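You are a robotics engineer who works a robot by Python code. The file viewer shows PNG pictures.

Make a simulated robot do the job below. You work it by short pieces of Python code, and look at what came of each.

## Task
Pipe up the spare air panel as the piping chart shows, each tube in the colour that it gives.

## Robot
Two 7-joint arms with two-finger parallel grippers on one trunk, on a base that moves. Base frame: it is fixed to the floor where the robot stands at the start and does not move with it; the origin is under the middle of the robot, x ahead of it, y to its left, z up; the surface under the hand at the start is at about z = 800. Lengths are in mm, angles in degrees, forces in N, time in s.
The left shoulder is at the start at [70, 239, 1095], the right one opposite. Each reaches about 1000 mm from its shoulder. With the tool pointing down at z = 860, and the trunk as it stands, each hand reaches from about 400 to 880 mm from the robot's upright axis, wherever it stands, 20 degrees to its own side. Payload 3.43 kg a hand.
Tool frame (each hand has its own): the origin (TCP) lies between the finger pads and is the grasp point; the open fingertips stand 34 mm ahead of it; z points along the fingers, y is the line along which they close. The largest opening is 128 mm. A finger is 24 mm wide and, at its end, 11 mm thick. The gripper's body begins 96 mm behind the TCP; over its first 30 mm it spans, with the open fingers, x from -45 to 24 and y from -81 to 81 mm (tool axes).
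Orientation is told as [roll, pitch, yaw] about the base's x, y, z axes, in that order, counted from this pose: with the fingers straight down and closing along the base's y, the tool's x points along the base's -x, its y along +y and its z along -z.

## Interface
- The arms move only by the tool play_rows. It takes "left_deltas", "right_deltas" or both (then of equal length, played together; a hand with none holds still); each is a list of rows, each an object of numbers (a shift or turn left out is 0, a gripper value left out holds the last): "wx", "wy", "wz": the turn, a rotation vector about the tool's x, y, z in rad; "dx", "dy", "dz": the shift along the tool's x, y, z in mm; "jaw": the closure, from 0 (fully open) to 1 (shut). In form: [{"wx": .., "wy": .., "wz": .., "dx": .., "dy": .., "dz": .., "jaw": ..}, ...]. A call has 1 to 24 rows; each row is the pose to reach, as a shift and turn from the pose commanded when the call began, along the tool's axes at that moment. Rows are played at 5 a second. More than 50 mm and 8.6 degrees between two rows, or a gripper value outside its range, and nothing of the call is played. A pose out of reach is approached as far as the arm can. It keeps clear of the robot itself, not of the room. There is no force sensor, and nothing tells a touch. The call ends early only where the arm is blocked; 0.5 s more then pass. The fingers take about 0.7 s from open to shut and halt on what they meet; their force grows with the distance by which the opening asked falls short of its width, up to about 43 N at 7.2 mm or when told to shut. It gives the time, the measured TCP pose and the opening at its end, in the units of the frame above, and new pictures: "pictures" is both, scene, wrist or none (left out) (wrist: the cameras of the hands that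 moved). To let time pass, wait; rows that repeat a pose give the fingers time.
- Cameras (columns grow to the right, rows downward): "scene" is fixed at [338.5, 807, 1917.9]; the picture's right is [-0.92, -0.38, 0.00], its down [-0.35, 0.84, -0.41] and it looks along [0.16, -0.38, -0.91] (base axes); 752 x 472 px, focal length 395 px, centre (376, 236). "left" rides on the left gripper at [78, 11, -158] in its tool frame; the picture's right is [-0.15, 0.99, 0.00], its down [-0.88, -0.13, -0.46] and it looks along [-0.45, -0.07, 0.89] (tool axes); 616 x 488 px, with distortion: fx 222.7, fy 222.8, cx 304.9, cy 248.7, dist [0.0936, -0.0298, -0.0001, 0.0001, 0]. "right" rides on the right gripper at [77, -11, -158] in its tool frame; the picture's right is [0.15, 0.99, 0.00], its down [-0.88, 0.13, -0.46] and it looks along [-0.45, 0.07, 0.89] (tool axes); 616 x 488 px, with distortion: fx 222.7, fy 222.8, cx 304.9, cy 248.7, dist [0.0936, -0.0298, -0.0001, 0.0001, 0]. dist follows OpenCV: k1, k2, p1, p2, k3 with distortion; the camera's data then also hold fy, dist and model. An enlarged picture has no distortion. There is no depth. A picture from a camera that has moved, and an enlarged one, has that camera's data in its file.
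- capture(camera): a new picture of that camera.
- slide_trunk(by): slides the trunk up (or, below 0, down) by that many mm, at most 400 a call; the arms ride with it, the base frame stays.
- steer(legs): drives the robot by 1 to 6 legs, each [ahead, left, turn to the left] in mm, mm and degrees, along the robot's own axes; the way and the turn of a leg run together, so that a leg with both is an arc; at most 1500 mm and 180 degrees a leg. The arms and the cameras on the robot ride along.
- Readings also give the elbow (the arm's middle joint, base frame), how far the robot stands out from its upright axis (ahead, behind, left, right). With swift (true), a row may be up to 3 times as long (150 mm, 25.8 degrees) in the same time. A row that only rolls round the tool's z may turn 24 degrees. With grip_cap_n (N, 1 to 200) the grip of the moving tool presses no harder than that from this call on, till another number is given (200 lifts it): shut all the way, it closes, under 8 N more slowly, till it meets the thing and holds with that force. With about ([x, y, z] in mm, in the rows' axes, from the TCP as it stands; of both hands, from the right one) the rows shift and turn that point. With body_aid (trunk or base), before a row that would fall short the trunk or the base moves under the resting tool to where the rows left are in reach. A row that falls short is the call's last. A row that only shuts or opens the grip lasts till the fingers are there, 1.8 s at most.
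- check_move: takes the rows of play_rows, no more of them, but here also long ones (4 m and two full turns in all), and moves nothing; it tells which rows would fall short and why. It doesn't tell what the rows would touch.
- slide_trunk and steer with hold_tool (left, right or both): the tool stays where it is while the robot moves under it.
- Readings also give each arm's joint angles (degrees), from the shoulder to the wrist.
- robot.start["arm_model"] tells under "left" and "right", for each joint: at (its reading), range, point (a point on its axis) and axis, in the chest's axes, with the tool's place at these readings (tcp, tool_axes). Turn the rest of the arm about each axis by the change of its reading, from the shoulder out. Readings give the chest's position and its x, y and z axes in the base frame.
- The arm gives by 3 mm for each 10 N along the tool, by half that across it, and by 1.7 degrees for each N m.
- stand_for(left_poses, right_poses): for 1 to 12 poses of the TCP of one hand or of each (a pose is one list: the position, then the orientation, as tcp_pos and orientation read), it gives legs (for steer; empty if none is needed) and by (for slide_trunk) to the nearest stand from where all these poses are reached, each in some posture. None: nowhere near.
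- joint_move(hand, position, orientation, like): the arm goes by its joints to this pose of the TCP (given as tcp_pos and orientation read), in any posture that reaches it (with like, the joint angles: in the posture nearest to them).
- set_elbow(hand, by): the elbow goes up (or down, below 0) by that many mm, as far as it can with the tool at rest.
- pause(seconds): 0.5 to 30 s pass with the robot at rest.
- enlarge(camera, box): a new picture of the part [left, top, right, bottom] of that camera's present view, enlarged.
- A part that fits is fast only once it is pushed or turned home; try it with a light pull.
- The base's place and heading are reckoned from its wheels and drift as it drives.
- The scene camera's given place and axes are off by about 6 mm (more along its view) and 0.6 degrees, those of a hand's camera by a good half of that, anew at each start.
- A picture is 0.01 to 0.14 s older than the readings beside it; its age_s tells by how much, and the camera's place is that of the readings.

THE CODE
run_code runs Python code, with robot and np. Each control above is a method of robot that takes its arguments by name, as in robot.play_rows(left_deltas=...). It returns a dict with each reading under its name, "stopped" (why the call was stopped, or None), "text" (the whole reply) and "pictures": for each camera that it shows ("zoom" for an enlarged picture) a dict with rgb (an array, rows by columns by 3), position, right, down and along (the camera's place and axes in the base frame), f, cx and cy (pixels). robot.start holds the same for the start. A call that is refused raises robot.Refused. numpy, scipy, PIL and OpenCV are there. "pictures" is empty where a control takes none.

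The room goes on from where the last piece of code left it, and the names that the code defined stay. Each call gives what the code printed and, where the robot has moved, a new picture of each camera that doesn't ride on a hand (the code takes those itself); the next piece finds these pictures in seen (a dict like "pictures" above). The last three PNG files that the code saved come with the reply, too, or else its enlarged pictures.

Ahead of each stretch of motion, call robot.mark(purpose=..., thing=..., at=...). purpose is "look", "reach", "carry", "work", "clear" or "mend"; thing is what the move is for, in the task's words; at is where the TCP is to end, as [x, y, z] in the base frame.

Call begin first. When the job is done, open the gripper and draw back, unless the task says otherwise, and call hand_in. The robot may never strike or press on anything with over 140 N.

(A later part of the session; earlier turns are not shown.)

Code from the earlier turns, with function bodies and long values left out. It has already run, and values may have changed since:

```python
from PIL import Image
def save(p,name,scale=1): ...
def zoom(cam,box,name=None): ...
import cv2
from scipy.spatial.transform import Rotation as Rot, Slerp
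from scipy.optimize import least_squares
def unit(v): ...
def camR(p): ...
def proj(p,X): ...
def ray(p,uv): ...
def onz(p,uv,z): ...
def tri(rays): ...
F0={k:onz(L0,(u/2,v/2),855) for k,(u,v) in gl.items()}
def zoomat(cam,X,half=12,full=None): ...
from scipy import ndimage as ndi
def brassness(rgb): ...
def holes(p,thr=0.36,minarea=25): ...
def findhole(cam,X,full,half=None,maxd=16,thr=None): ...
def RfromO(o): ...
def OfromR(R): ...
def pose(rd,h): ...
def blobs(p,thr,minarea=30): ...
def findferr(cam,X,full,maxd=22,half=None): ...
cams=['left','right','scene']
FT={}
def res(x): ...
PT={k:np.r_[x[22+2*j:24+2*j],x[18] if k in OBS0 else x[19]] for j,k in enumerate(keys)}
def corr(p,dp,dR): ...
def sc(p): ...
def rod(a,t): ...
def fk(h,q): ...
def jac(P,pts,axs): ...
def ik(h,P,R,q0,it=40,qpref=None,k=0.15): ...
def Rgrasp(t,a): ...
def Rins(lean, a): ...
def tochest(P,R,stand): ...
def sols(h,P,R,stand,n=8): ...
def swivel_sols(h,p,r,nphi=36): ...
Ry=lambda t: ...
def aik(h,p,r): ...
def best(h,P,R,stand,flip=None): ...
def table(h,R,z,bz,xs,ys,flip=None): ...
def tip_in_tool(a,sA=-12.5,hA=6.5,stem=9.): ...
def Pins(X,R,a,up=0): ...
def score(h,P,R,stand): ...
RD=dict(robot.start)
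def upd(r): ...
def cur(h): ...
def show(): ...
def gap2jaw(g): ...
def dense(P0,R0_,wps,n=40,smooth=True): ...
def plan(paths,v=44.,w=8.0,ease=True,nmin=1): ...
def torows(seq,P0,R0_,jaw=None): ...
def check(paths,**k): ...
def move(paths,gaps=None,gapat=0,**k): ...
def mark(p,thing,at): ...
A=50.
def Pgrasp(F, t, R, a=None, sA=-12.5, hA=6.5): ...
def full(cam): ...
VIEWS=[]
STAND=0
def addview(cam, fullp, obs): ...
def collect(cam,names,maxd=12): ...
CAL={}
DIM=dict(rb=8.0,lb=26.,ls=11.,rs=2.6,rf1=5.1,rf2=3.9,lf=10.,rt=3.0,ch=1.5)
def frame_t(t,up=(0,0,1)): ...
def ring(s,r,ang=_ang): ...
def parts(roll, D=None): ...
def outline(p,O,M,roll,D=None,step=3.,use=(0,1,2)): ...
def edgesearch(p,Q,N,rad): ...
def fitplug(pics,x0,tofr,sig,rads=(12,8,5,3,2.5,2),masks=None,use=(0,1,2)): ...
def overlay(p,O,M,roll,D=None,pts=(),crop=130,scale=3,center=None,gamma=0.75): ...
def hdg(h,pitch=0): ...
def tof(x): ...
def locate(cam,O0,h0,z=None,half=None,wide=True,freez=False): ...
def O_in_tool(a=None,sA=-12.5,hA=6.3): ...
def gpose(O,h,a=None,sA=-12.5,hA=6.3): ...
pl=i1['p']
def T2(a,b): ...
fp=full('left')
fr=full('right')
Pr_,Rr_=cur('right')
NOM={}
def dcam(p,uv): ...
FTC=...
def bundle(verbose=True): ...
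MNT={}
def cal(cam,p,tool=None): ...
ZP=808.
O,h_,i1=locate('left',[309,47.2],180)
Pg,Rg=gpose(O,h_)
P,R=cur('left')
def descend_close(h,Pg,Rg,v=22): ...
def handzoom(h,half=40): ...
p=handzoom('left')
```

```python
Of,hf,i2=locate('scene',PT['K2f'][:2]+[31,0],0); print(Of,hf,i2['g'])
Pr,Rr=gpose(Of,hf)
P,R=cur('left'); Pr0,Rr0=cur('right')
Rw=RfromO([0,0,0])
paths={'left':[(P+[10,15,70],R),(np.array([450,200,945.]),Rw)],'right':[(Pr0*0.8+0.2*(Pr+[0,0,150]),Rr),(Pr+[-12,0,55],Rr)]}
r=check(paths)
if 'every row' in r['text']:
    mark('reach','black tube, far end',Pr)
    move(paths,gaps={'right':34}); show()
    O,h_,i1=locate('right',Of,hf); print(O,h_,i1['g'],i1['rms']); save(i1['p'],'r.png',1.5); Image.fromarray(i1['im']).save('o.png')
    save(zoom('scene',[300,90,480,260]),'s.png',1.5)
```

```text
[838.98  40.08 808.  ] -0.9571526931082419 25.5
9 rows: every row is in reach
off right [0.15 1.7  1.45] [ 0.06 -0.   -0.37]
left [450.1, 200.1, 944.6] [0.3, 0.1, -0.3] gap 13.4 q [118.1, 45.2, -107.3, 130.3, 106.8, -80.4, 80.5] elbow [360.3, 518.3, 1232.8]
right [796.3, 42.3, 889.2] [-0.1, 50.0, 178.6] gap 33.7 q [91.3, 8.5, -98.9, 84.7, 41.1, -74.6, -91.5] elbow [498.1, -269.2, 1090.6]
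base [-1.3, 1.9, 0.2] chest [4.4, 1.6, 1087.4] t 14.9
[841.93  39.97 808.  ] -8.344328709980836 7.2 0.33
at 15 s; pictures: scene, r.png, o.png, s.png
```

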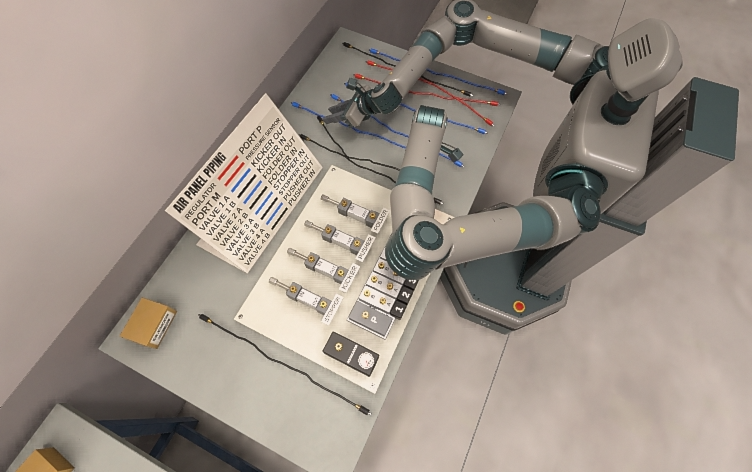

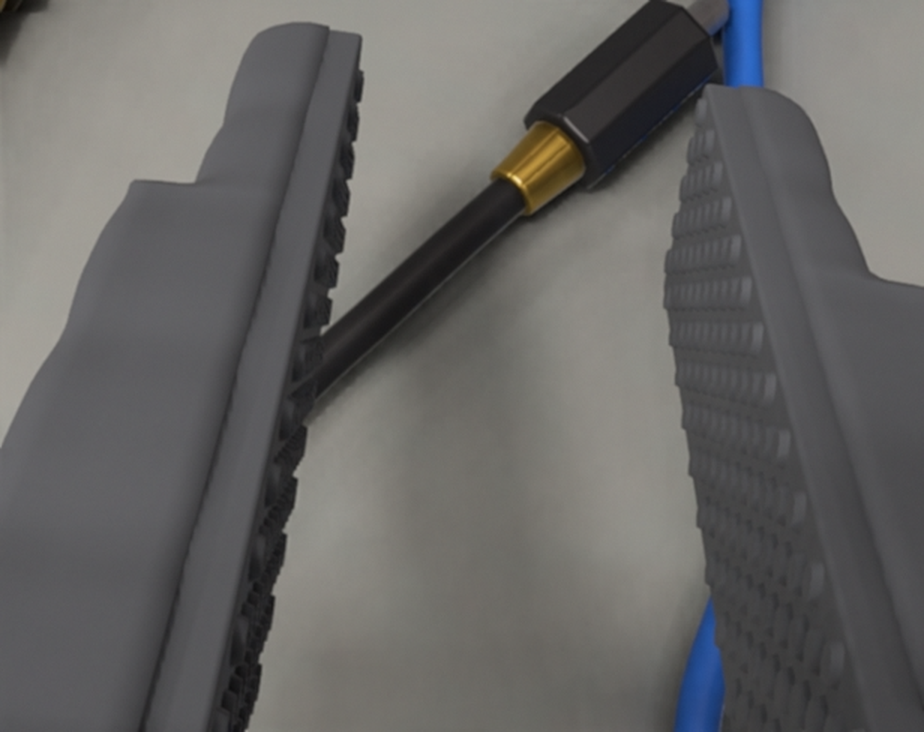

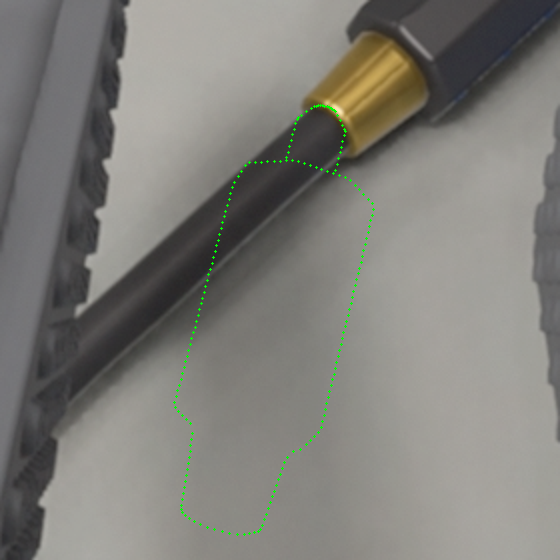

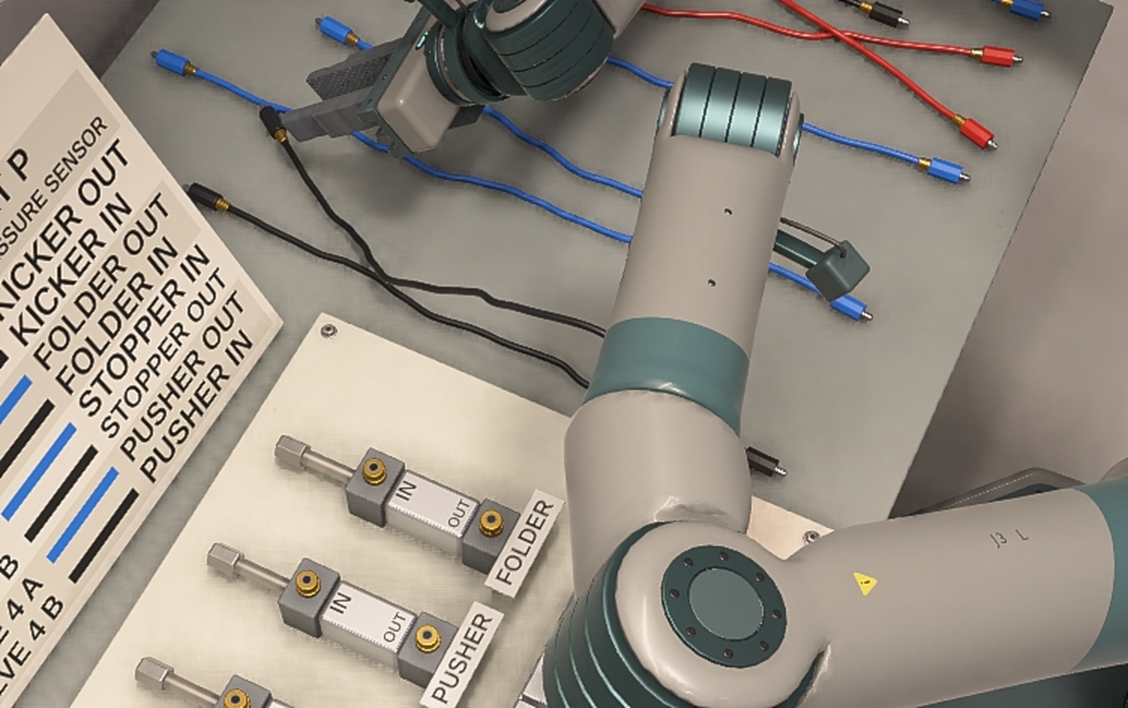

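```python
p=i1['p']; a_=onz(p,(540/1.5,165/1.5),ZP); b_=onz(p,(712/1.5,15/1.5),ZP); t=unit(b_-a_); print(a_,b_)
O,h_,i1=locate('right',a_+31*t,np.degrees(np.arctan2(t[1],t[0]))); print(O,h_,i1['g'],i1['rms'],i1['roll'])
p=i1['p']; save(p,'r.png',1.5)
Image.fromarray(np.hstack([full('left')['rgb'],full('right')['rgb']])).save('lr.png')
Image.fromarray(i1['im']).save('o.png')
```

```text
[854.99  34.16 808.  ] [883.01  10.7  808.  ]
[877.97  15.26 808.  ] -38.68106068361109 22.5 0.38 9
at 15 s; pictures: r.png, lr.png, o.png
```

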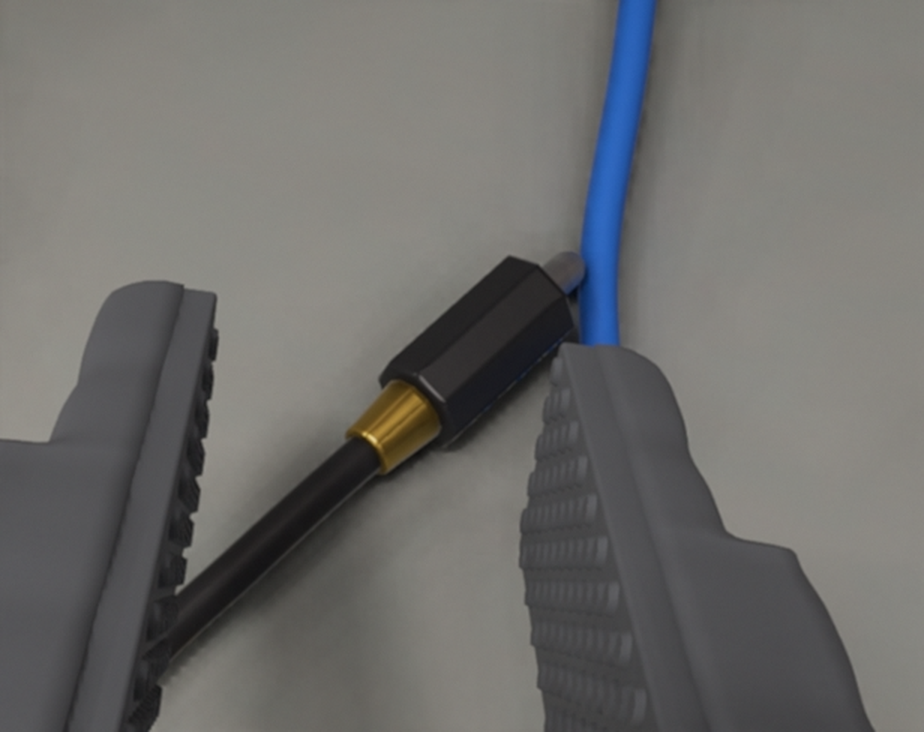

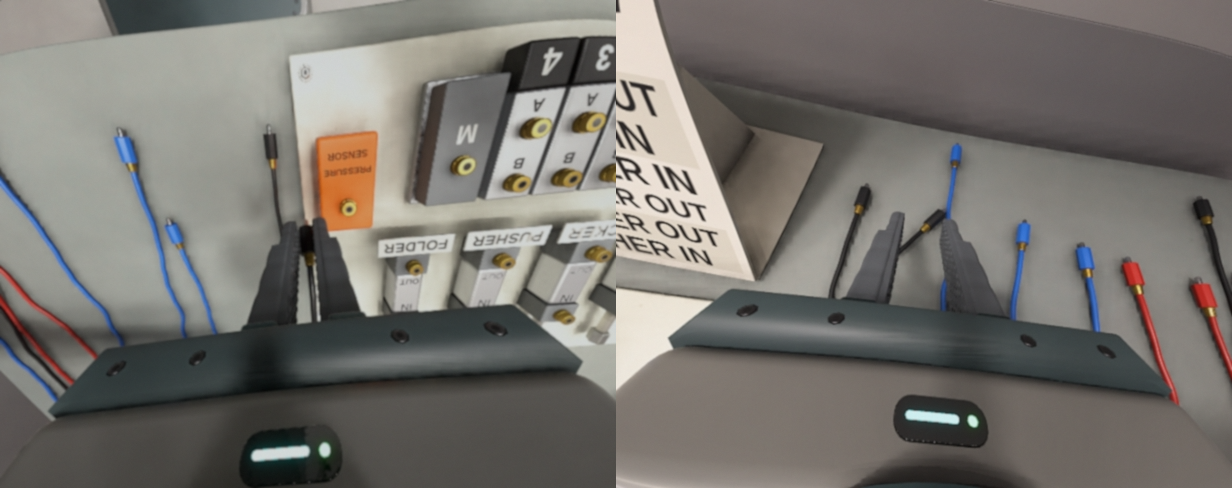

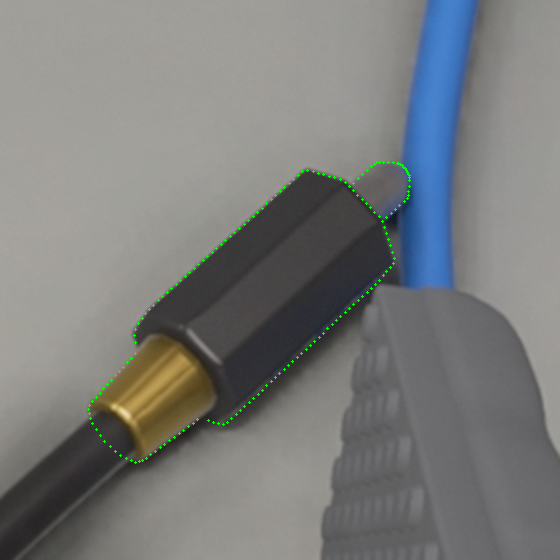

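```python
P,R=cur('left'); Pr,Rr=gpose([845,42,ZP],-30)
paths={'left':[(np.array([385,175,935.]),RfromO([0,10,0]))],'right':[(Pr+[-10,6,55],Rr)]}
r=check(paths)
if 'every row' in r['text']:
    mark('mend','black tube, far end',Pr+[-10,6,55])
    move(paths,v=25); show()
    fp=cal('right',full('right')); p=cal('right',zoomat('right',[830,45,ZP],60,fp)); save(p,'r.png',1.5)
    for h in blobs(p,0.4): print(onz(p,h[:2],ZP),h[2])
```

```text
5 rows: every row is in reach
left [384.3, 174.0, 935.3] [0.0, 9.8, 0.1] gap 13.4 q [117.0, 41.7, -106.5, 134.5, 115.5, -78.3, 86.3] elbow [377.3, 501.5, 1233.9]
right [808.5, 62.8, 888.3] [0.1, 49.9, 150.5] gap 33.7 q [89.6, -8.2, -97.3, 59.5, 43.8, -91.1, -80.4] elbow [488.5, -148.1, 1078.0]
base [-1.3, 1.9, 0.2] chest [5.7, 1.5, 1086.3] t 16.5
[868.47 116.19 808.  ] 1183.0
[815.78  55.98 808.  ] 1139.5
at 17 s; pictures: scene, r.png
```

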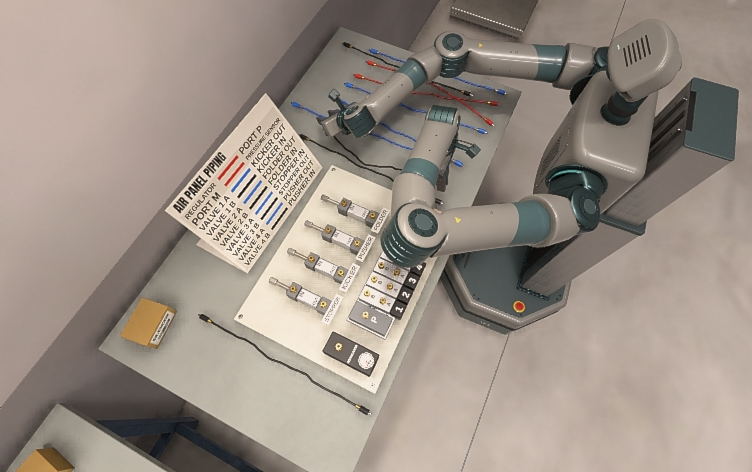

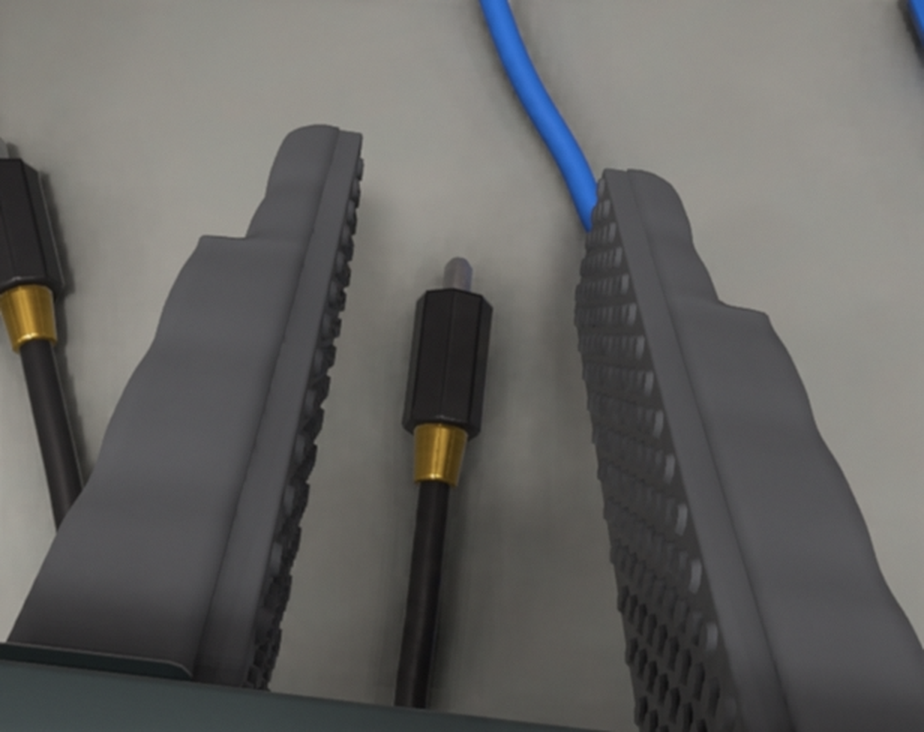

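```python
FTC['right']+=[(1,-1,33.7,dcam(p,np.array((362,133))/1.5)),(1,1,33.7,dcam(p,np.array((603,169))/1.5))]
x=bundle()
O,h_,i1=locate('right',[843,41],-30); print(O,h_,i1['g'],i1['rms'],i1['roll'])
O2,h2,i2=locate('right',O,h_,freez=True,wide=False); print(O2,h2,i2['g'],i2['rms'])
Image.fromarray(np.hstack([i1['im'],i2['im']])).save('o.png')
```

```text
left [-0.6  -0.52  6.41] [-0.05 -0.03  0.08] sd [0.51 0.41 0.87 0.12 0.1  0.1 ]
right [-1.44 -0.8   2.24] [-0.11 -0.36 -0.16] sd [0.53 0.47 0.89 0.13 0.11 0.1 ]
scene [ 3.76  3.59 -0.03] [-0.61  0.29 -0.4 ] sd [2.79 2.43 2.34 0.12 0.13 0.09]
[865.24 808.05   1.1   33.83] [1.25 1.52 0.23 0.43] max 3.4040421934353544
stands []
[[ 0.06  0.11 -0.09 -0.   -0.01 -0.  ]
 [ 0.11 -0.32  0.18 -0.04  0.    0.07]
 [ 0.    0.   -0.    0.   -0.    0.  ]
 [ 0.21  0.32  0.11  0.01  0.02 -0.04]
 [-0.18  0.44 -0.09 -0.01 -0.    0.  ]]
[841.83  40.51 808.  ] -29.491459239068565 22.9 0.41 52
[843.61  39.03 803.26] -29.5930376740273 22.3 0.44
at 17 s; pictures: o.png
```

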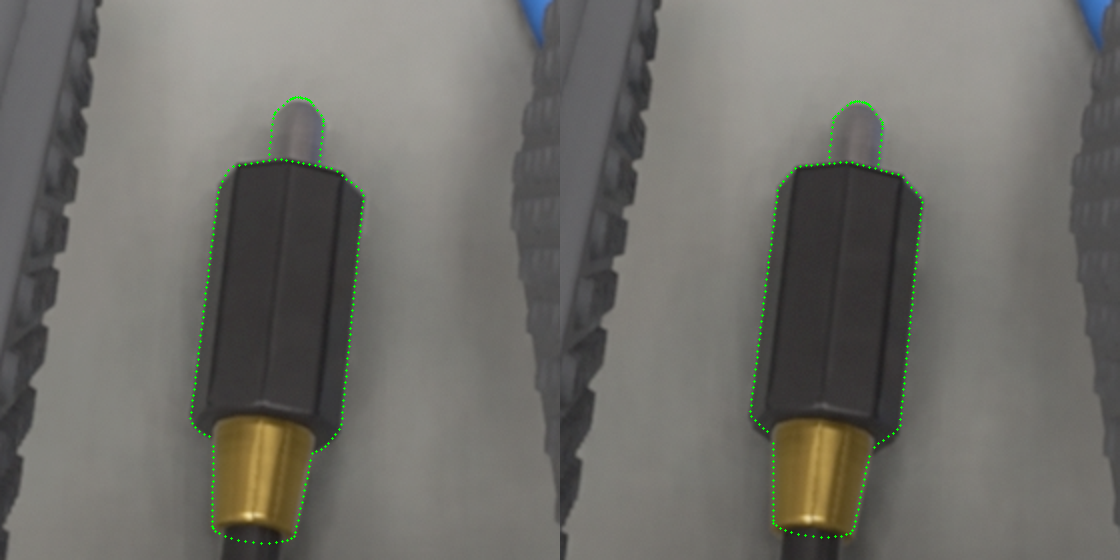

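```python
ZP=807.7
Pg,Rg=gpose([841.9,40.4,ZP],-29.5); mark('reach','black tube, far end',Pg)
descend_close('right',Pg,Rg); show()
p=handzoom('right'); save(p,'r.png',1.6)
```

```text
right gap 13.4 off [ 0.23  0.42 -0.95]
left [384.5, 174.5, 935.2] [0.0, 9.8, 0.2] gap 13.4 q [116.8, 41.7, -106.9, 134.6, 115.0, -78.0, 86.4] elbow [376.2, 502.0, 1237.0]
right [815.3, 56.0, 831.5] [-0.2, 50.3, 150.3] gap 13.4 q [85.0, -8.6, -100.6, 56.6, 41.0, -86.8, -78.1] elbow [487.3, -142.0, 1051.2]
base [-1.3, 1.9, 0.2] chest [4.4, 1.7, 1090.2] t 19.1
at 19 s; pictures: scene, r.png
```

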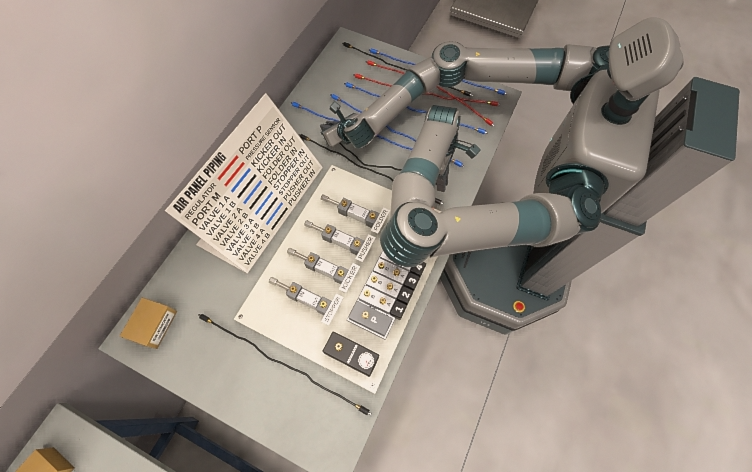

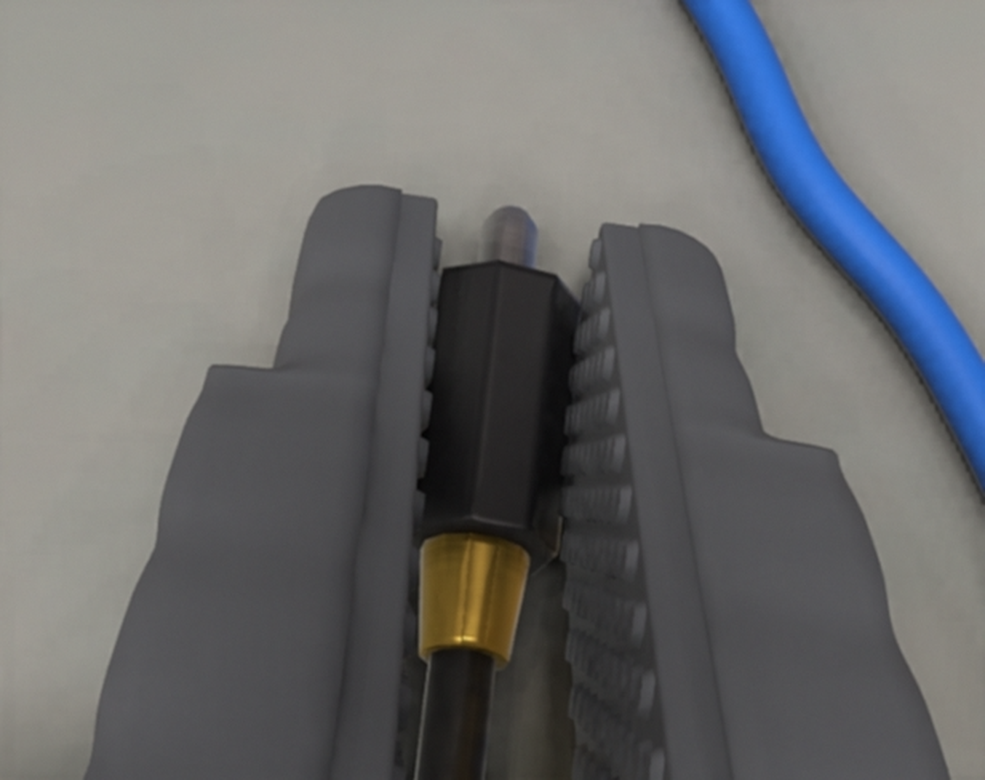

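```python
PT['SI']=PT['SO']+PT['KI']-PT['KO']
for k in F0: PT[k][2]=865.2
def slerp(R1,R2,u): return Slerp([0,1],Rot.from_matrix([R1,R2]))(u).as_matrix()
def ipose(X,lean,up=0,a=None):
    R=Rins(lean,a or A); return np.array(X,float)+[0,0,up]-R@O_in_tool(a),R
ST=np.array([-115,600,0.])
Pl,Rl=ipose(PT['1B']-ST,172,170); Pr,Rr=ipose(PT['KI']-ST,-75,170)
P1,R1=cur('left'); P2,R2=cur('right')
paths={'left':[(P1+[35,-15,30],R1),(Pl,Rl)],'right':[(P2+[-15,5,70],R2),(Pr,Rr)]}
r=check(paths)
if 'every row' in r['text']:
    mark('carry','black tube to VALVE 1 B and KICKER IN',Pr)
    move(paths); show()
    save(zoom('scene',[300,30,520,200]),'s.png',1.5)
    Image.fromarray(np.hstack([full('left')['rgb'],full('right')['rgb']])).save('lr.png')
    Image.fromarray(np.hstack([handzoom('left')['rgb'],handzoom('right')['rgb']])).save('hz.png')
```

```text
15 rows: every row is in reach
off left [-0.45 -0.97  1.27] [-0.07 -0.5  -0.2 ]
off right [ 0.82 -2.14 -0.83] [-0.06 -0.17 -0.13]
left [551.8, -50.7, 1067.3] [0.0, -40.5, -8.2] gap 13.4 q [128.1, 11.8, -102.5, 119.1, 79.9, -74.7, 102.5] elbow [409.8, 295.4, 1344.4]
right [769.3, -110.2, 1065.2] [-0.2, -39.9, 105.0] gap 13.4 q [92.5, 13.2, -49.6, 35.4, 98.3, -107.9, -73.6] elbow [494.3, -313.0, 1128.1]
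base [-1.3, 1.9, 0.2] chest [4.8, -1.3, 1088.1] t 23.5
at 24 s; pictures: scene, s.png, lr.png, hz.png
```

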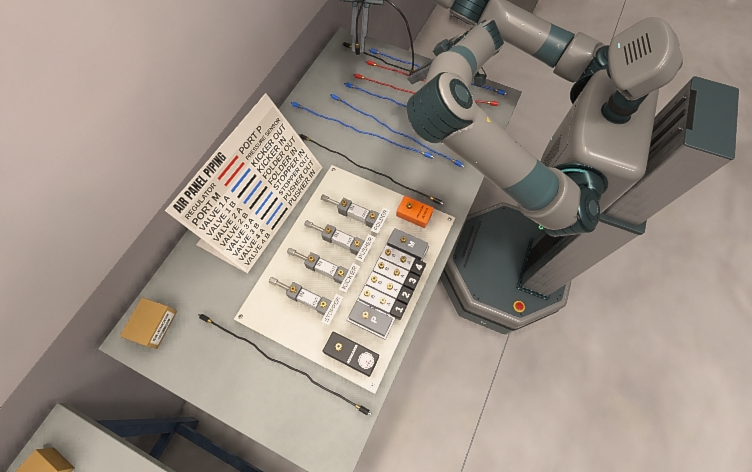

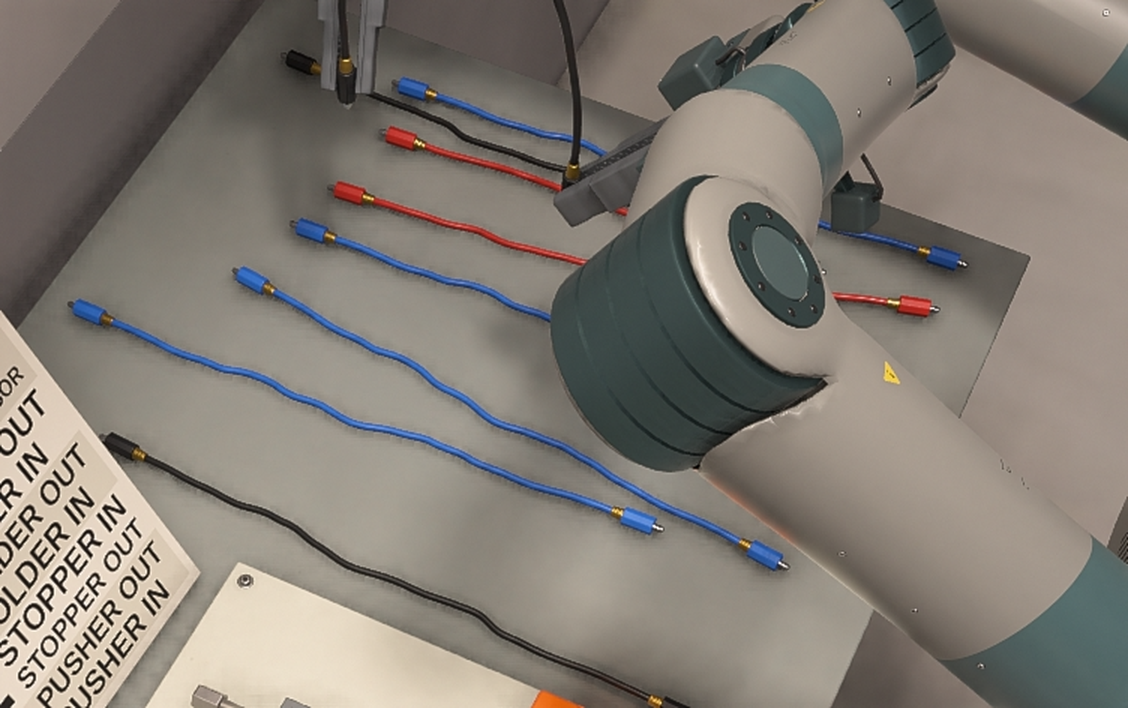

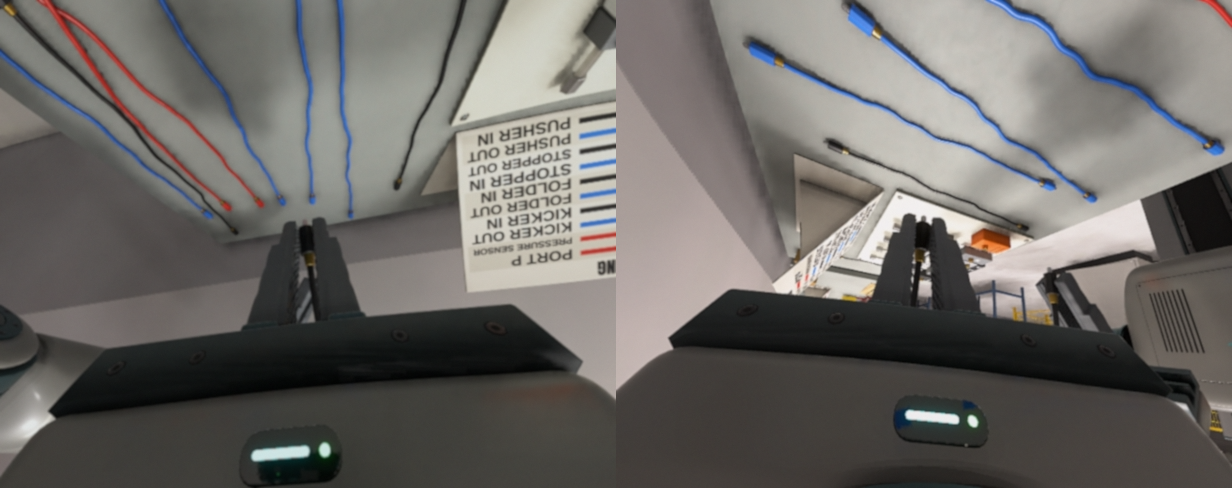

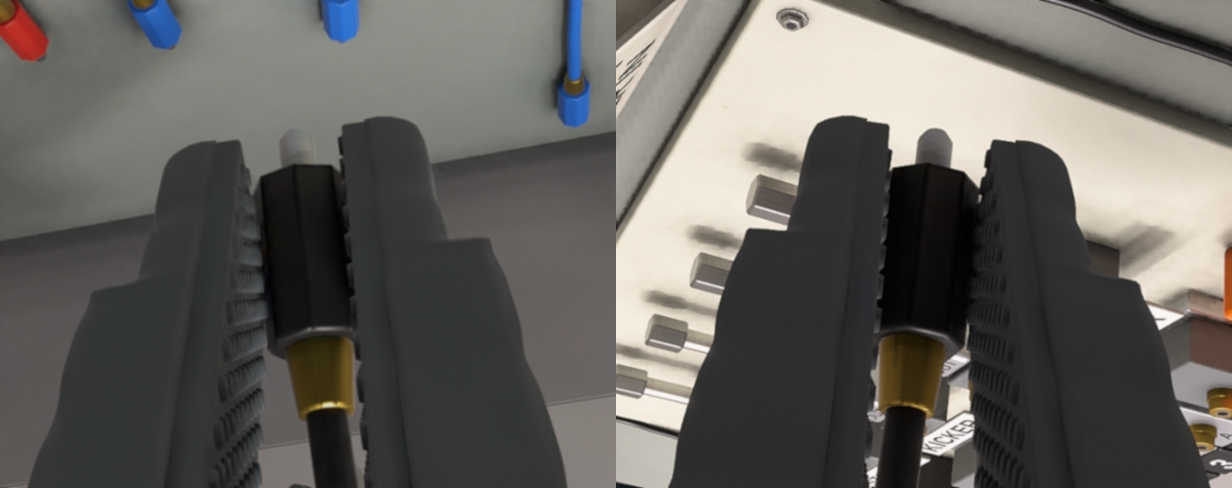

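```python
def drive(x,y,hd=0.):
    bx,by,bh=RD['robot x, y, heading']; c_,s_=np.cos(np.radians(bh)),np.sin(np.radians(bh)); dx,dy=x-bx,y-by
    r=upd(robot.steer(legs=[[float(c_*dx+s_*dy),float(-s_*dx+c_*dy),float(hd-bh) if abs(hd-bh)>1.5 else 0.]]))
    global STAND; STAND+=1
    return r
mark('carry','black tube to VALVE 1 B and KICKER IN',cur('right')[0]+ST)
r=drive(-115,600); show()
save(zoom('scene',[240,170,480,340]),'s.png',1.5)
Image.fromarray(np.hstack([full('left')['rgb'],full('right')['rgb']])).save('lr.png')
```

```text
left [433.0, 546.1, 1067.8] [-0.1, -40.4, -8.0] gap 13.4 q [128.1, 11.8, -102.5, 119.1, 79.9, -74.7, 102.5] elbow [287.8, 892.5, 1345.5]
right [648.9, 488.1, 1065.8] [-0.2, -39.8, 105.2] gap 13.4 q [92.5, 13.2, -49.6, 35.4, 98.3, -107.9, -73.6] elbow [372.4, 283.5, 1126.9]
base [-120.3, 596.1, 0.0] chest [-114.5, 594.9, 1088.4] t 27.8
at 29 s; pictures: scene, s.png, lr.png
```

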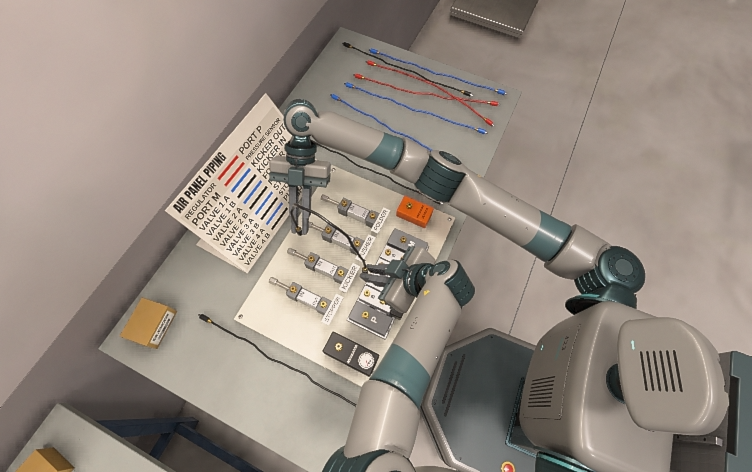

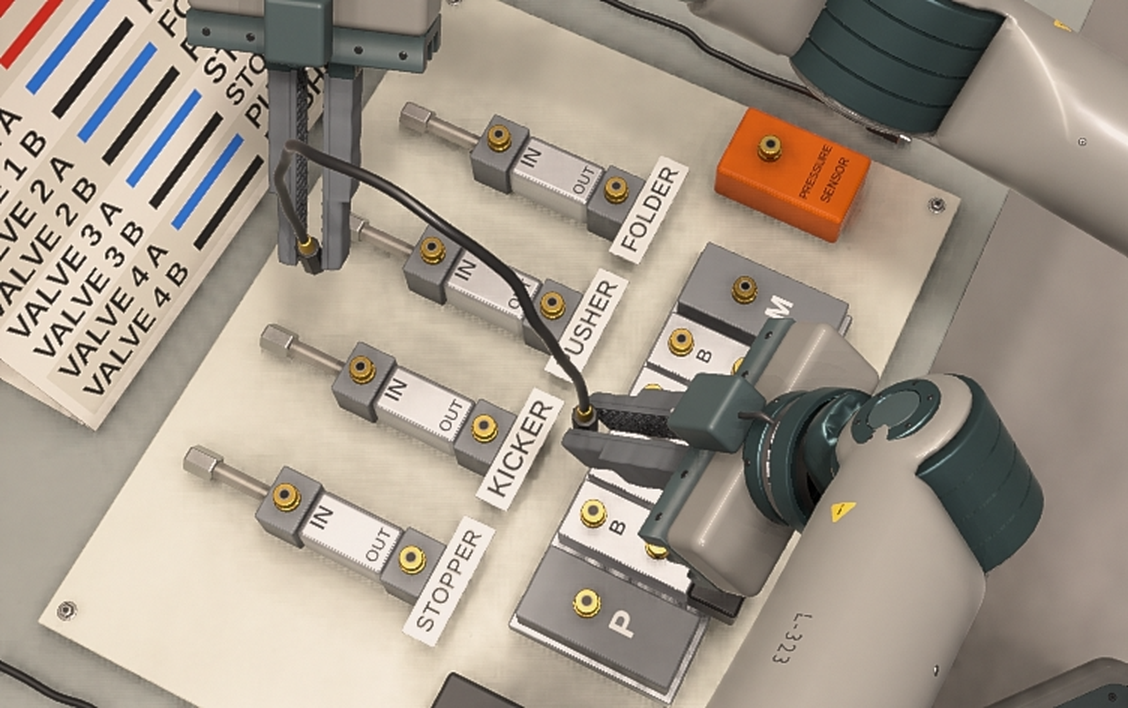

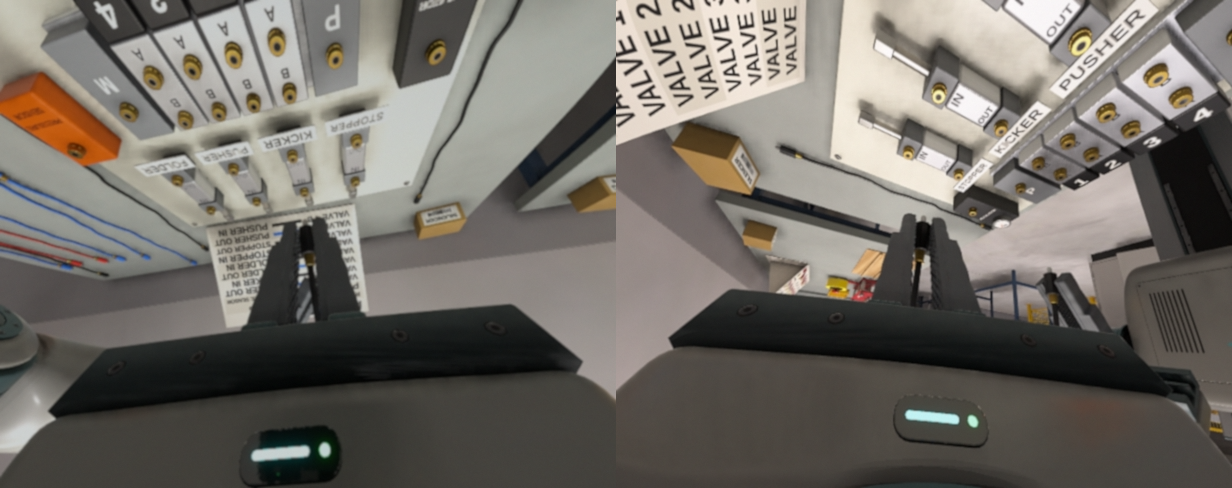

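```python
from scipy.signal import fftconvolve
RES=0.2
def patch(p,X,half):
    g=np.arange(-half,half+1e-6,RES); xx,yy=np.meshgrid(g,g,indexing='ij')
    Pts=np.stack([X[0]+xx.ravel(),X[1]+yy.ravel(),np.full(xx.size,X[2])],1); uv=proj(p,Pts).reshape(len(g),len(g),2)-0.5
    return cv2.remap(p['rgb'],uv[...,0].astype(np.float32),uv[...,1].astype(np.float32),cv2.INTER_CUBIC,borderMode=cv2.BORDER_CONSTANT),g
_g=np.arange(-7,7.01,RES); _r=np.hypot(*np.meshgrid(_g,_g)); KA=((_r>4.9)&(_r<6.6))*1.; KA/=KA.sum(); KD=(_r<3.7)*1.; KD/=KD.sum()
def yellow(im):
    a=im.astype(float)+8; return (np.minimum(a[...,0],1.35*a[...,1])*.5+a[...,1]*.5-a[...,2])/((a[...,0]+a[...,1])/2)
def fithole(p,X,rng_=12):
    im,g=patch(p,X,rng_+8); y=yellow(im)
    an=fftconvolve(y,KA,'same'); sd=np.sqrt(np.maximum(fftconvolve(y*y,KA,'same')-an**2,0)); s=an-fftconvolve(y,KD,'same')-sd
    s[np.hypot(*np.meshgrid(g,g))>rng_]=-9; i,j=np.unravel_index(s.argmax(),s.shape); c=np.array([g[i],g[j]]); sc_=s[i,j]
    th=np.linspace(0,2*np.pi,48,endpoint=False); N=np.stack([np.cos(th),np.sin(th)],1); rr=np.arange(2.6,6.01,0.1); ys=ndi.gaussian_filter(y,1.0); rad=4.25
    for it in range(3):
        G=(c+rr[None,:,None]*N[:,None,:]-g[0])/RES; pr=ndi.map_coordinates(ys,[G[...,0],G[...,1]],order=1)
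        d=np.maximum(np.diff(pr,axis=1),0)**2+1e-12; rm=(rr[1:]+rr[:-1])/2; d=d*np.exp(-.5*((rm-rad)/1.0)**2); re=(d*rm).sum(1)/d.sum(1)
        s_=least_squares(lambda v:N@v[:2]+v[2]-re,[0,0,4.25],loss='cauchy',f_scale=0.15); c=c+s_.x[:2]; rad=s_.x[2]
    return np.array([X[0]+c[0],X[1]+c[1],X[2]]),sc_,rad,np.std(s_.fun)
DRIFT=np.zeros(3)   # true = Rz(d2)(reported-[500,400])+[500,400]+d[:2]
def rep(X,D=None):
    D=DRIFT if D is None else D
    return rod([0,0,1],-np.radians(D[2]))@(np.array(X,float)-[500+D[0],400+D[1],0])+[500,400,0]
def tru(X,D=None):
    D=DRIFT if D is None else D
    return rod([0,0,1],np.radians(D[2]))@(np.array(X,float)-[500,400,0])+[500+D[0],400+D[1],0]
USED=set()
def seeholes(cam,names=None,rng_=12,off=np.zeros(3),store=True,verbose=False,minel=14):
    raw=full(cam); fp=cal(cam,raw); out={}; obs={}; H,W=raw['rgb'].shape[:2]
    for k in names or [k for k in F0 if k not in USED]:
        X=(PT[k] if cam=='scene' else rep(PT[k]))+off; v=X-fp['position']
        if v@fp['along']<30 or np.degrees(np.arcsin(-unit(v)[2]))<minel: continue
        u,w=proj(fp,X)
        if not(12<u<W-12 and 12<w<H-12): continue
        pr=zoomat(cam,X,24 if cam=='scene' else max(36,(rng_+10)*fp['f']/(v@fp['along'])),fp); p=cal(cam,pr)
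        Xh,s,rad,sd=fithole(p,X,rng_); ok=s>0.15 and 3.8<rad<4.8 and sd<0.3
        if verbose: print(k,Xh-X,round(s,2),round(rad,2),round(sd,2),ok)
        if ok: out[k]=(Xh,p); obs[k]=ray(pr,proj(p,Xh))
    if store and obs: addview(cam,raw,obs)
    return out
for cam in('left','right','scene'):
    print(cam); o=seeholes(cam,rng_=18,verbose=True)
Image.new('RGB',(8,8)).save('x.png')
```

```text
left
SENS [-6.26 -5.34  0.  ] 0.53 4.04 0.08 True
M [-6.21 -5.64  0.  ] 0.55 4.01 0.05 True
4A [-6.3  -5.59  0.  ] 0.56 3.99 0.04 True
3A [-6.3  -5.83  0.  ] 0.54 3.94 0.03 True
2A [-6.19 -5.79  0.  ] 0.55 3.92 0.03 True
1A [-6.3  -5.83  0.  ] 0.55 3.92 0.03 True
4B [-6.25 -5.62  0.  ] 0.56 4.03 0.04 True
3B [-6.21 -5.74  0.  ] 0.56 3.99 0.03 True
2B [-6.31 -5.73  0.  ] 0.55 3.95 0.03 True
1B [-6.4  -5.69  0.  ] 0.55 3.93 0.03 True
P [-6.4  -5.76  0.  ] 0.55 3.93 0.03 True
REG [-6.41 -5.73  0.  ] 0.55 3.97 0.04 True
FO [-6.33 -5.4   0.  ] 0.5 4.14 0.08 True
FI [-6.58 -5.24  0.  ] 0.42 4.25 0.09 True
PO [-6.45 -5.62  0.  ] 0.53 4.1 0.05 True
PI [-6.39 -5.52  0.  ] 0.46 4.18 0.06 True
KO [-6.36 -5.69  0.  ] 0.54 4.06 0.02 True
KI [-6.26 -5.48  0.  ] 0.49 4.18 0.04 True
SO [-6.39 -5.73  0.  ] 0.54 4.06 0.03 True
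SI [-6.58 -5.57  0.  ] 0.49 4.17 0.05 True
right
4A [-4.14 -8.2   0.  ] 0.56 3.93 0.02 True
3A [-4.15 -8.48  0.  ] 0.54 3.96 0.02 True
2A [-4.13 -8.62  0.  ] 0.51 4.02 0.04 True
1A [-4.01 -8.96  0.  ] 0.5 4.1 0.07 True
4B [-4.39 -8.08  0.  ] 0.56 3.9 0.03 True
3B [-4.36 -8.31  0.  ] 0.52 3.92 0.02 True
2B [-4.42 -8.47  0.  ] 0.51 3.97 0.03 True
1B [-4.41 -8.66  0.  ] 0.5 4.06 0.05 True
P [-4.11 -9.29  0.  ] 0.48 4.05 0.06 True
REG [ -4.16 -10.14   0.  ] 0.41 3.94 0.05 True
PO [-4.75 -8.02  0.  ] 0.5 3.87 0.03 True
KO [-4.83 -8.36  0.  ] 0.53 3.93 0.02 True
KI [-4.99 -7.93  0.  ] 0.35 3.85 0.03 True
SO [-4.87 -8.85  0.  ] 0.49 3.94 0.03 True
SI [-5.15 -8.54  0.  ] 0.48 3.91 0.03 True
scene
SENS [-0.1   0.02  0.  ] 0.49 3.89 0.03 True
M [-0.04 -0.03  0.  ] 0.49 4.04 0.03 True
4A [ -1.41 -14.05   0.  ] 0.0 3.89 0.35 False
3A [15.03 -8.73  0.  ] -0.0 4.11 0.35 False
2A [8.34 2.95 0.  ] 0.01 4.08 0.38 False
1A [11.45 -3.7   0.  ] 0.02 4.16 0.52 False
4B [0.01 0.01 0.  ] 0.48 3.95 0.03 True
3B [  2.97 -18.06   0.  ] -0.0 4.19 0.47 False
2B [-0.92  4.13  0.  ] -0.0 4.51 0.49 False
1B [0.   0.03 0.  ] 0.46 3.85 0.03 True
P [-0.    0.06  0.  ] 0.43 3.87 0.03 True
REG [0.06 0.09 0.  ] 0.27 3.84 0.02 True
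FO [-0.   -0.02  0.  ] 0.51 3.96 0.03 True
FI [ 0.01 -0.02  0.  ] 0.49 3.99 0.04 True
PO [-0.02 -0.01  0.  ] 0.49 3.95 0.03 True
PI [ 0.06 -0.01  0.  ] 0.5 3.99 0.03 True
KO [0. 0. 0.] 0.49 3.9 0.03 True
KI [0.17 0.11 0.  ] 0.49 3.98 0.03 True
SO [0.02 0.03 0.  ] 0.49 3.89 0.03 True
SI [0.2  0.12 0.  ] 0.49 3.94 0.03 True
at 29 s; pictures: x.png
```

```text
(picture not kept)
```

```python
x=bundle(); DRIFT=x[22:25].copy()
for k in F0: print(k,PT[k],end=' | ')
print(); print(np.linalg.norm(PT['1A']-PT['4A'])/3,np.linalg.norm(PT['1A']-PT['1B']),np.linalg.norm(PT['SO']-PT['FO'])/3,np.linalg.norm(PT['KI']-PT['KO']))
```

```text
left [-0.65 -0.53  7.  ] [-0.08 -0.02  0.06] sd [0.36 0.33 0.67 0.07 0.08 0.07]
right [-1.19 -0.68  2.89] [-0.23 -0.4  -0.13] sd [0.41 0.38 0.63 0.09 0.09 0.08]
scene [3.68 4.44 0.28] [-0.59  0.28 -0.4 ] sd [1.94 1.81 1.92 0.09 0.09 0.08]
[864.34 807.41   0.98  33.93] [0.69 1.17 0.18 0.38] max 3.6262412774190977
stands [[ 5.59  6.66 -0.05]]
[[-0.03  0.23 -0.19  0.01 -0.01 -0.01]
 [-0.14 -0.36  0.07 -0.04  0.03  0.1 ]
 [-0.   -0.    0.    0.    0.   -0.  ]
 [ 0.45  0.2   0.17  0.    0.01 -0.04]
 [-0.06  0.47 -0.12 -0.01 -0.01  0.01]
 [ 0.14 -0.5  -0.24 -0.02  0.01  0.  ]
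 [ 0.46  0.1   0.25  0.07  0.04 -0.01]
 [-0.    0.    0.   -0.   -0.   -0.  ]]
SENS [451.35 247.01 864.34] | M [427.8  358.61 864.34] | 4A [406.11 414.95 864.34] | 3A [408.73 459.93 864.34] | 2A [411.34 504.87 864.34] | 1A [414.04 549.86 864.34] | 4B [454.01 412.16 864.34] | 3B [456.66 457.12 864.34] | 2B [459.3  502.04 864.34] | 1B [461.97 547.04 864.34] | P [442.19 603.29 864.34] | REG [473.34 706.74 864.34] | FO [540.92 321.9  864.34] | FI [635.78 316.38 864.34] | PO [546.78 421.78 864.34] | PI [641.65 416.24 864.34] | KO [552.69 521.65 864.34] | KI [647.56 516.09 864.34] | SO [558.57 621.54 864.34] | SI [653.41 615.96 864.34] | 
45.04644019094215 48.009400871345605 100.05016717907746 95.03713936096761
at 29 s; pictures: none, as the robot has not moved
```

```python
def tool_true(h,names=None,rng_=6,store=True,verbose=True):
    """tool pose in the panel's frame, from the fittings that the hand camera sees"""
    o=seeholes(h,names,rng_=rng_,store=store); P,R=cur(h); P0=tru(P); R0_=rod([0,0,1],np.radians(DRIFT[2]))@R
    if not o: print('no holes'); return P0,R0_,o
    D=np.array([dcam(p,proj(p,X)) for X,p in o.values()]); X=np.array([PT[k] for k in o])
    def f(x):
        R1=Rot.from_rotvec(np.radians(x[3:])).as_matrix()@R0_; c=P0+x[:3]+R1@MNT[h][0]
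        return np.r_[x[:3]/[3,3,1.0],x[3:]/[.15,.15,.25],(np.cross(X-c,D@(R1@MNT[h][1]).T)/0.05).ravel()]
    s=least_squares(f,np.zeros(6),loss='soft_l1'); x=s.x
    if verbose: print(h,len(o),'holes; corr',x,'rms',round(np.sqrt((s.fun[6:]**2).mean())*.05,3))
    return P0+x[:3],Rot.from_rotvec(np.radians(x[3:])).as_matrix()@R0_,o
def plug_tool(x,a=None):
    a=np.radians(a or A); t=np.array([np.cos(a),0,np.sin(a)]); d=np.array([-np.sin(a),0,np.cos(a)]); y=np.array([0,1.,0])
    O=O_in_tool(np.degrees(a))+x[0]*t+x[1]*y+x[2]*d
    t2=unit(t+np.radians(x[3])*d+np.radians(x[4])*y)
    return O,frame_t(t2,-d),x[5]
def ownmask(p,O,M):
    def m(Q,I):
        c=proj(p,O); ax=unit(proj(p,O+10*M[:,2])-proj(p,O-10*M[:,2])); s=p['f']/((O-p['position'])@p['along'])
        lat=np.abs(np.cross(Q-c,ax))/s; lon=(Q-c)@ax/s
        return np.where(I==0,(lat<5.5)&(lon>-8),np.where(I==2,lat>3.6,1.0))*1.0
    return m
def inhand(h,T,x0=None,scene=True,sig=(2,0.6,0.8,1.2,1.0,30)):
    P,R=T[:2]; raw=full(h); x0=np.zeros(6) if x0 is None else np.array(x0,float)
    f=lambda x:(lambda o:(P+R@o[0],R@o[1],o[2],None))(plug_tool(x))
    O,M,_,_=f(x0); p=cal(h,zoomat(h,O-13*M[:,2],40,cal(h,raw,(P,R))),(P,R)); pics=[p]; masks=[ownmask(p,O,M)]
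    if scene:
        ps=cal('scene',zoomat('scene',O-13*M[:,2],22,cal('scene',full('scene')))); pics.append(ps); masks.append(lambda Q,I:(I==2)*1.0)
    x,rms,sd=fitplug(pics,x0,f,sig,rads=(8,5,3,2.5,2),masks=masks)
    ims=[overlay(p,*f(x),crop=150,scale=2)]+([overlay(ps,*f(x),crop=75,scale=4)] if scene else [])
    print(h,'in hand',x,'rms',round(rms,2),'sd',sd[:5]); return x,np.hstack(ims)
DIM.update(ls=9.7,lf=9.8)
TL=tool_true('left',store=False); TR=tool_true('right',store=False)
xl,a_=inhand('left',TL,[0,0,0,0,0,20]); xr,b_=inhand('right',TR,[0,0,0,0,0,20])
Image.fromarray(np.vstack([a_,b_])).save('o.png')
```

```text
left 20 holes; corr [ 0.18 -0.52 -0.27 -0.02  0.01 -0.  ] rms 0.028
right 15 holes; corr [ 0.47  0.13  0.32  0.06  0.04 -0.01] rms 0.026
left in hand [ 0.15  0.01 -0.09  0.05 -0.15 19.77] rms 0.29 sd [0.29 0.06 0.49 0.53 0.11]
right in hand [-0.4  -0.05 -1.18 -0.51  0.06 12.54] rms 0.29 sd [0.12 0.05 0.25 0.42 0.11]
at 29 s; pictures: o.png
```

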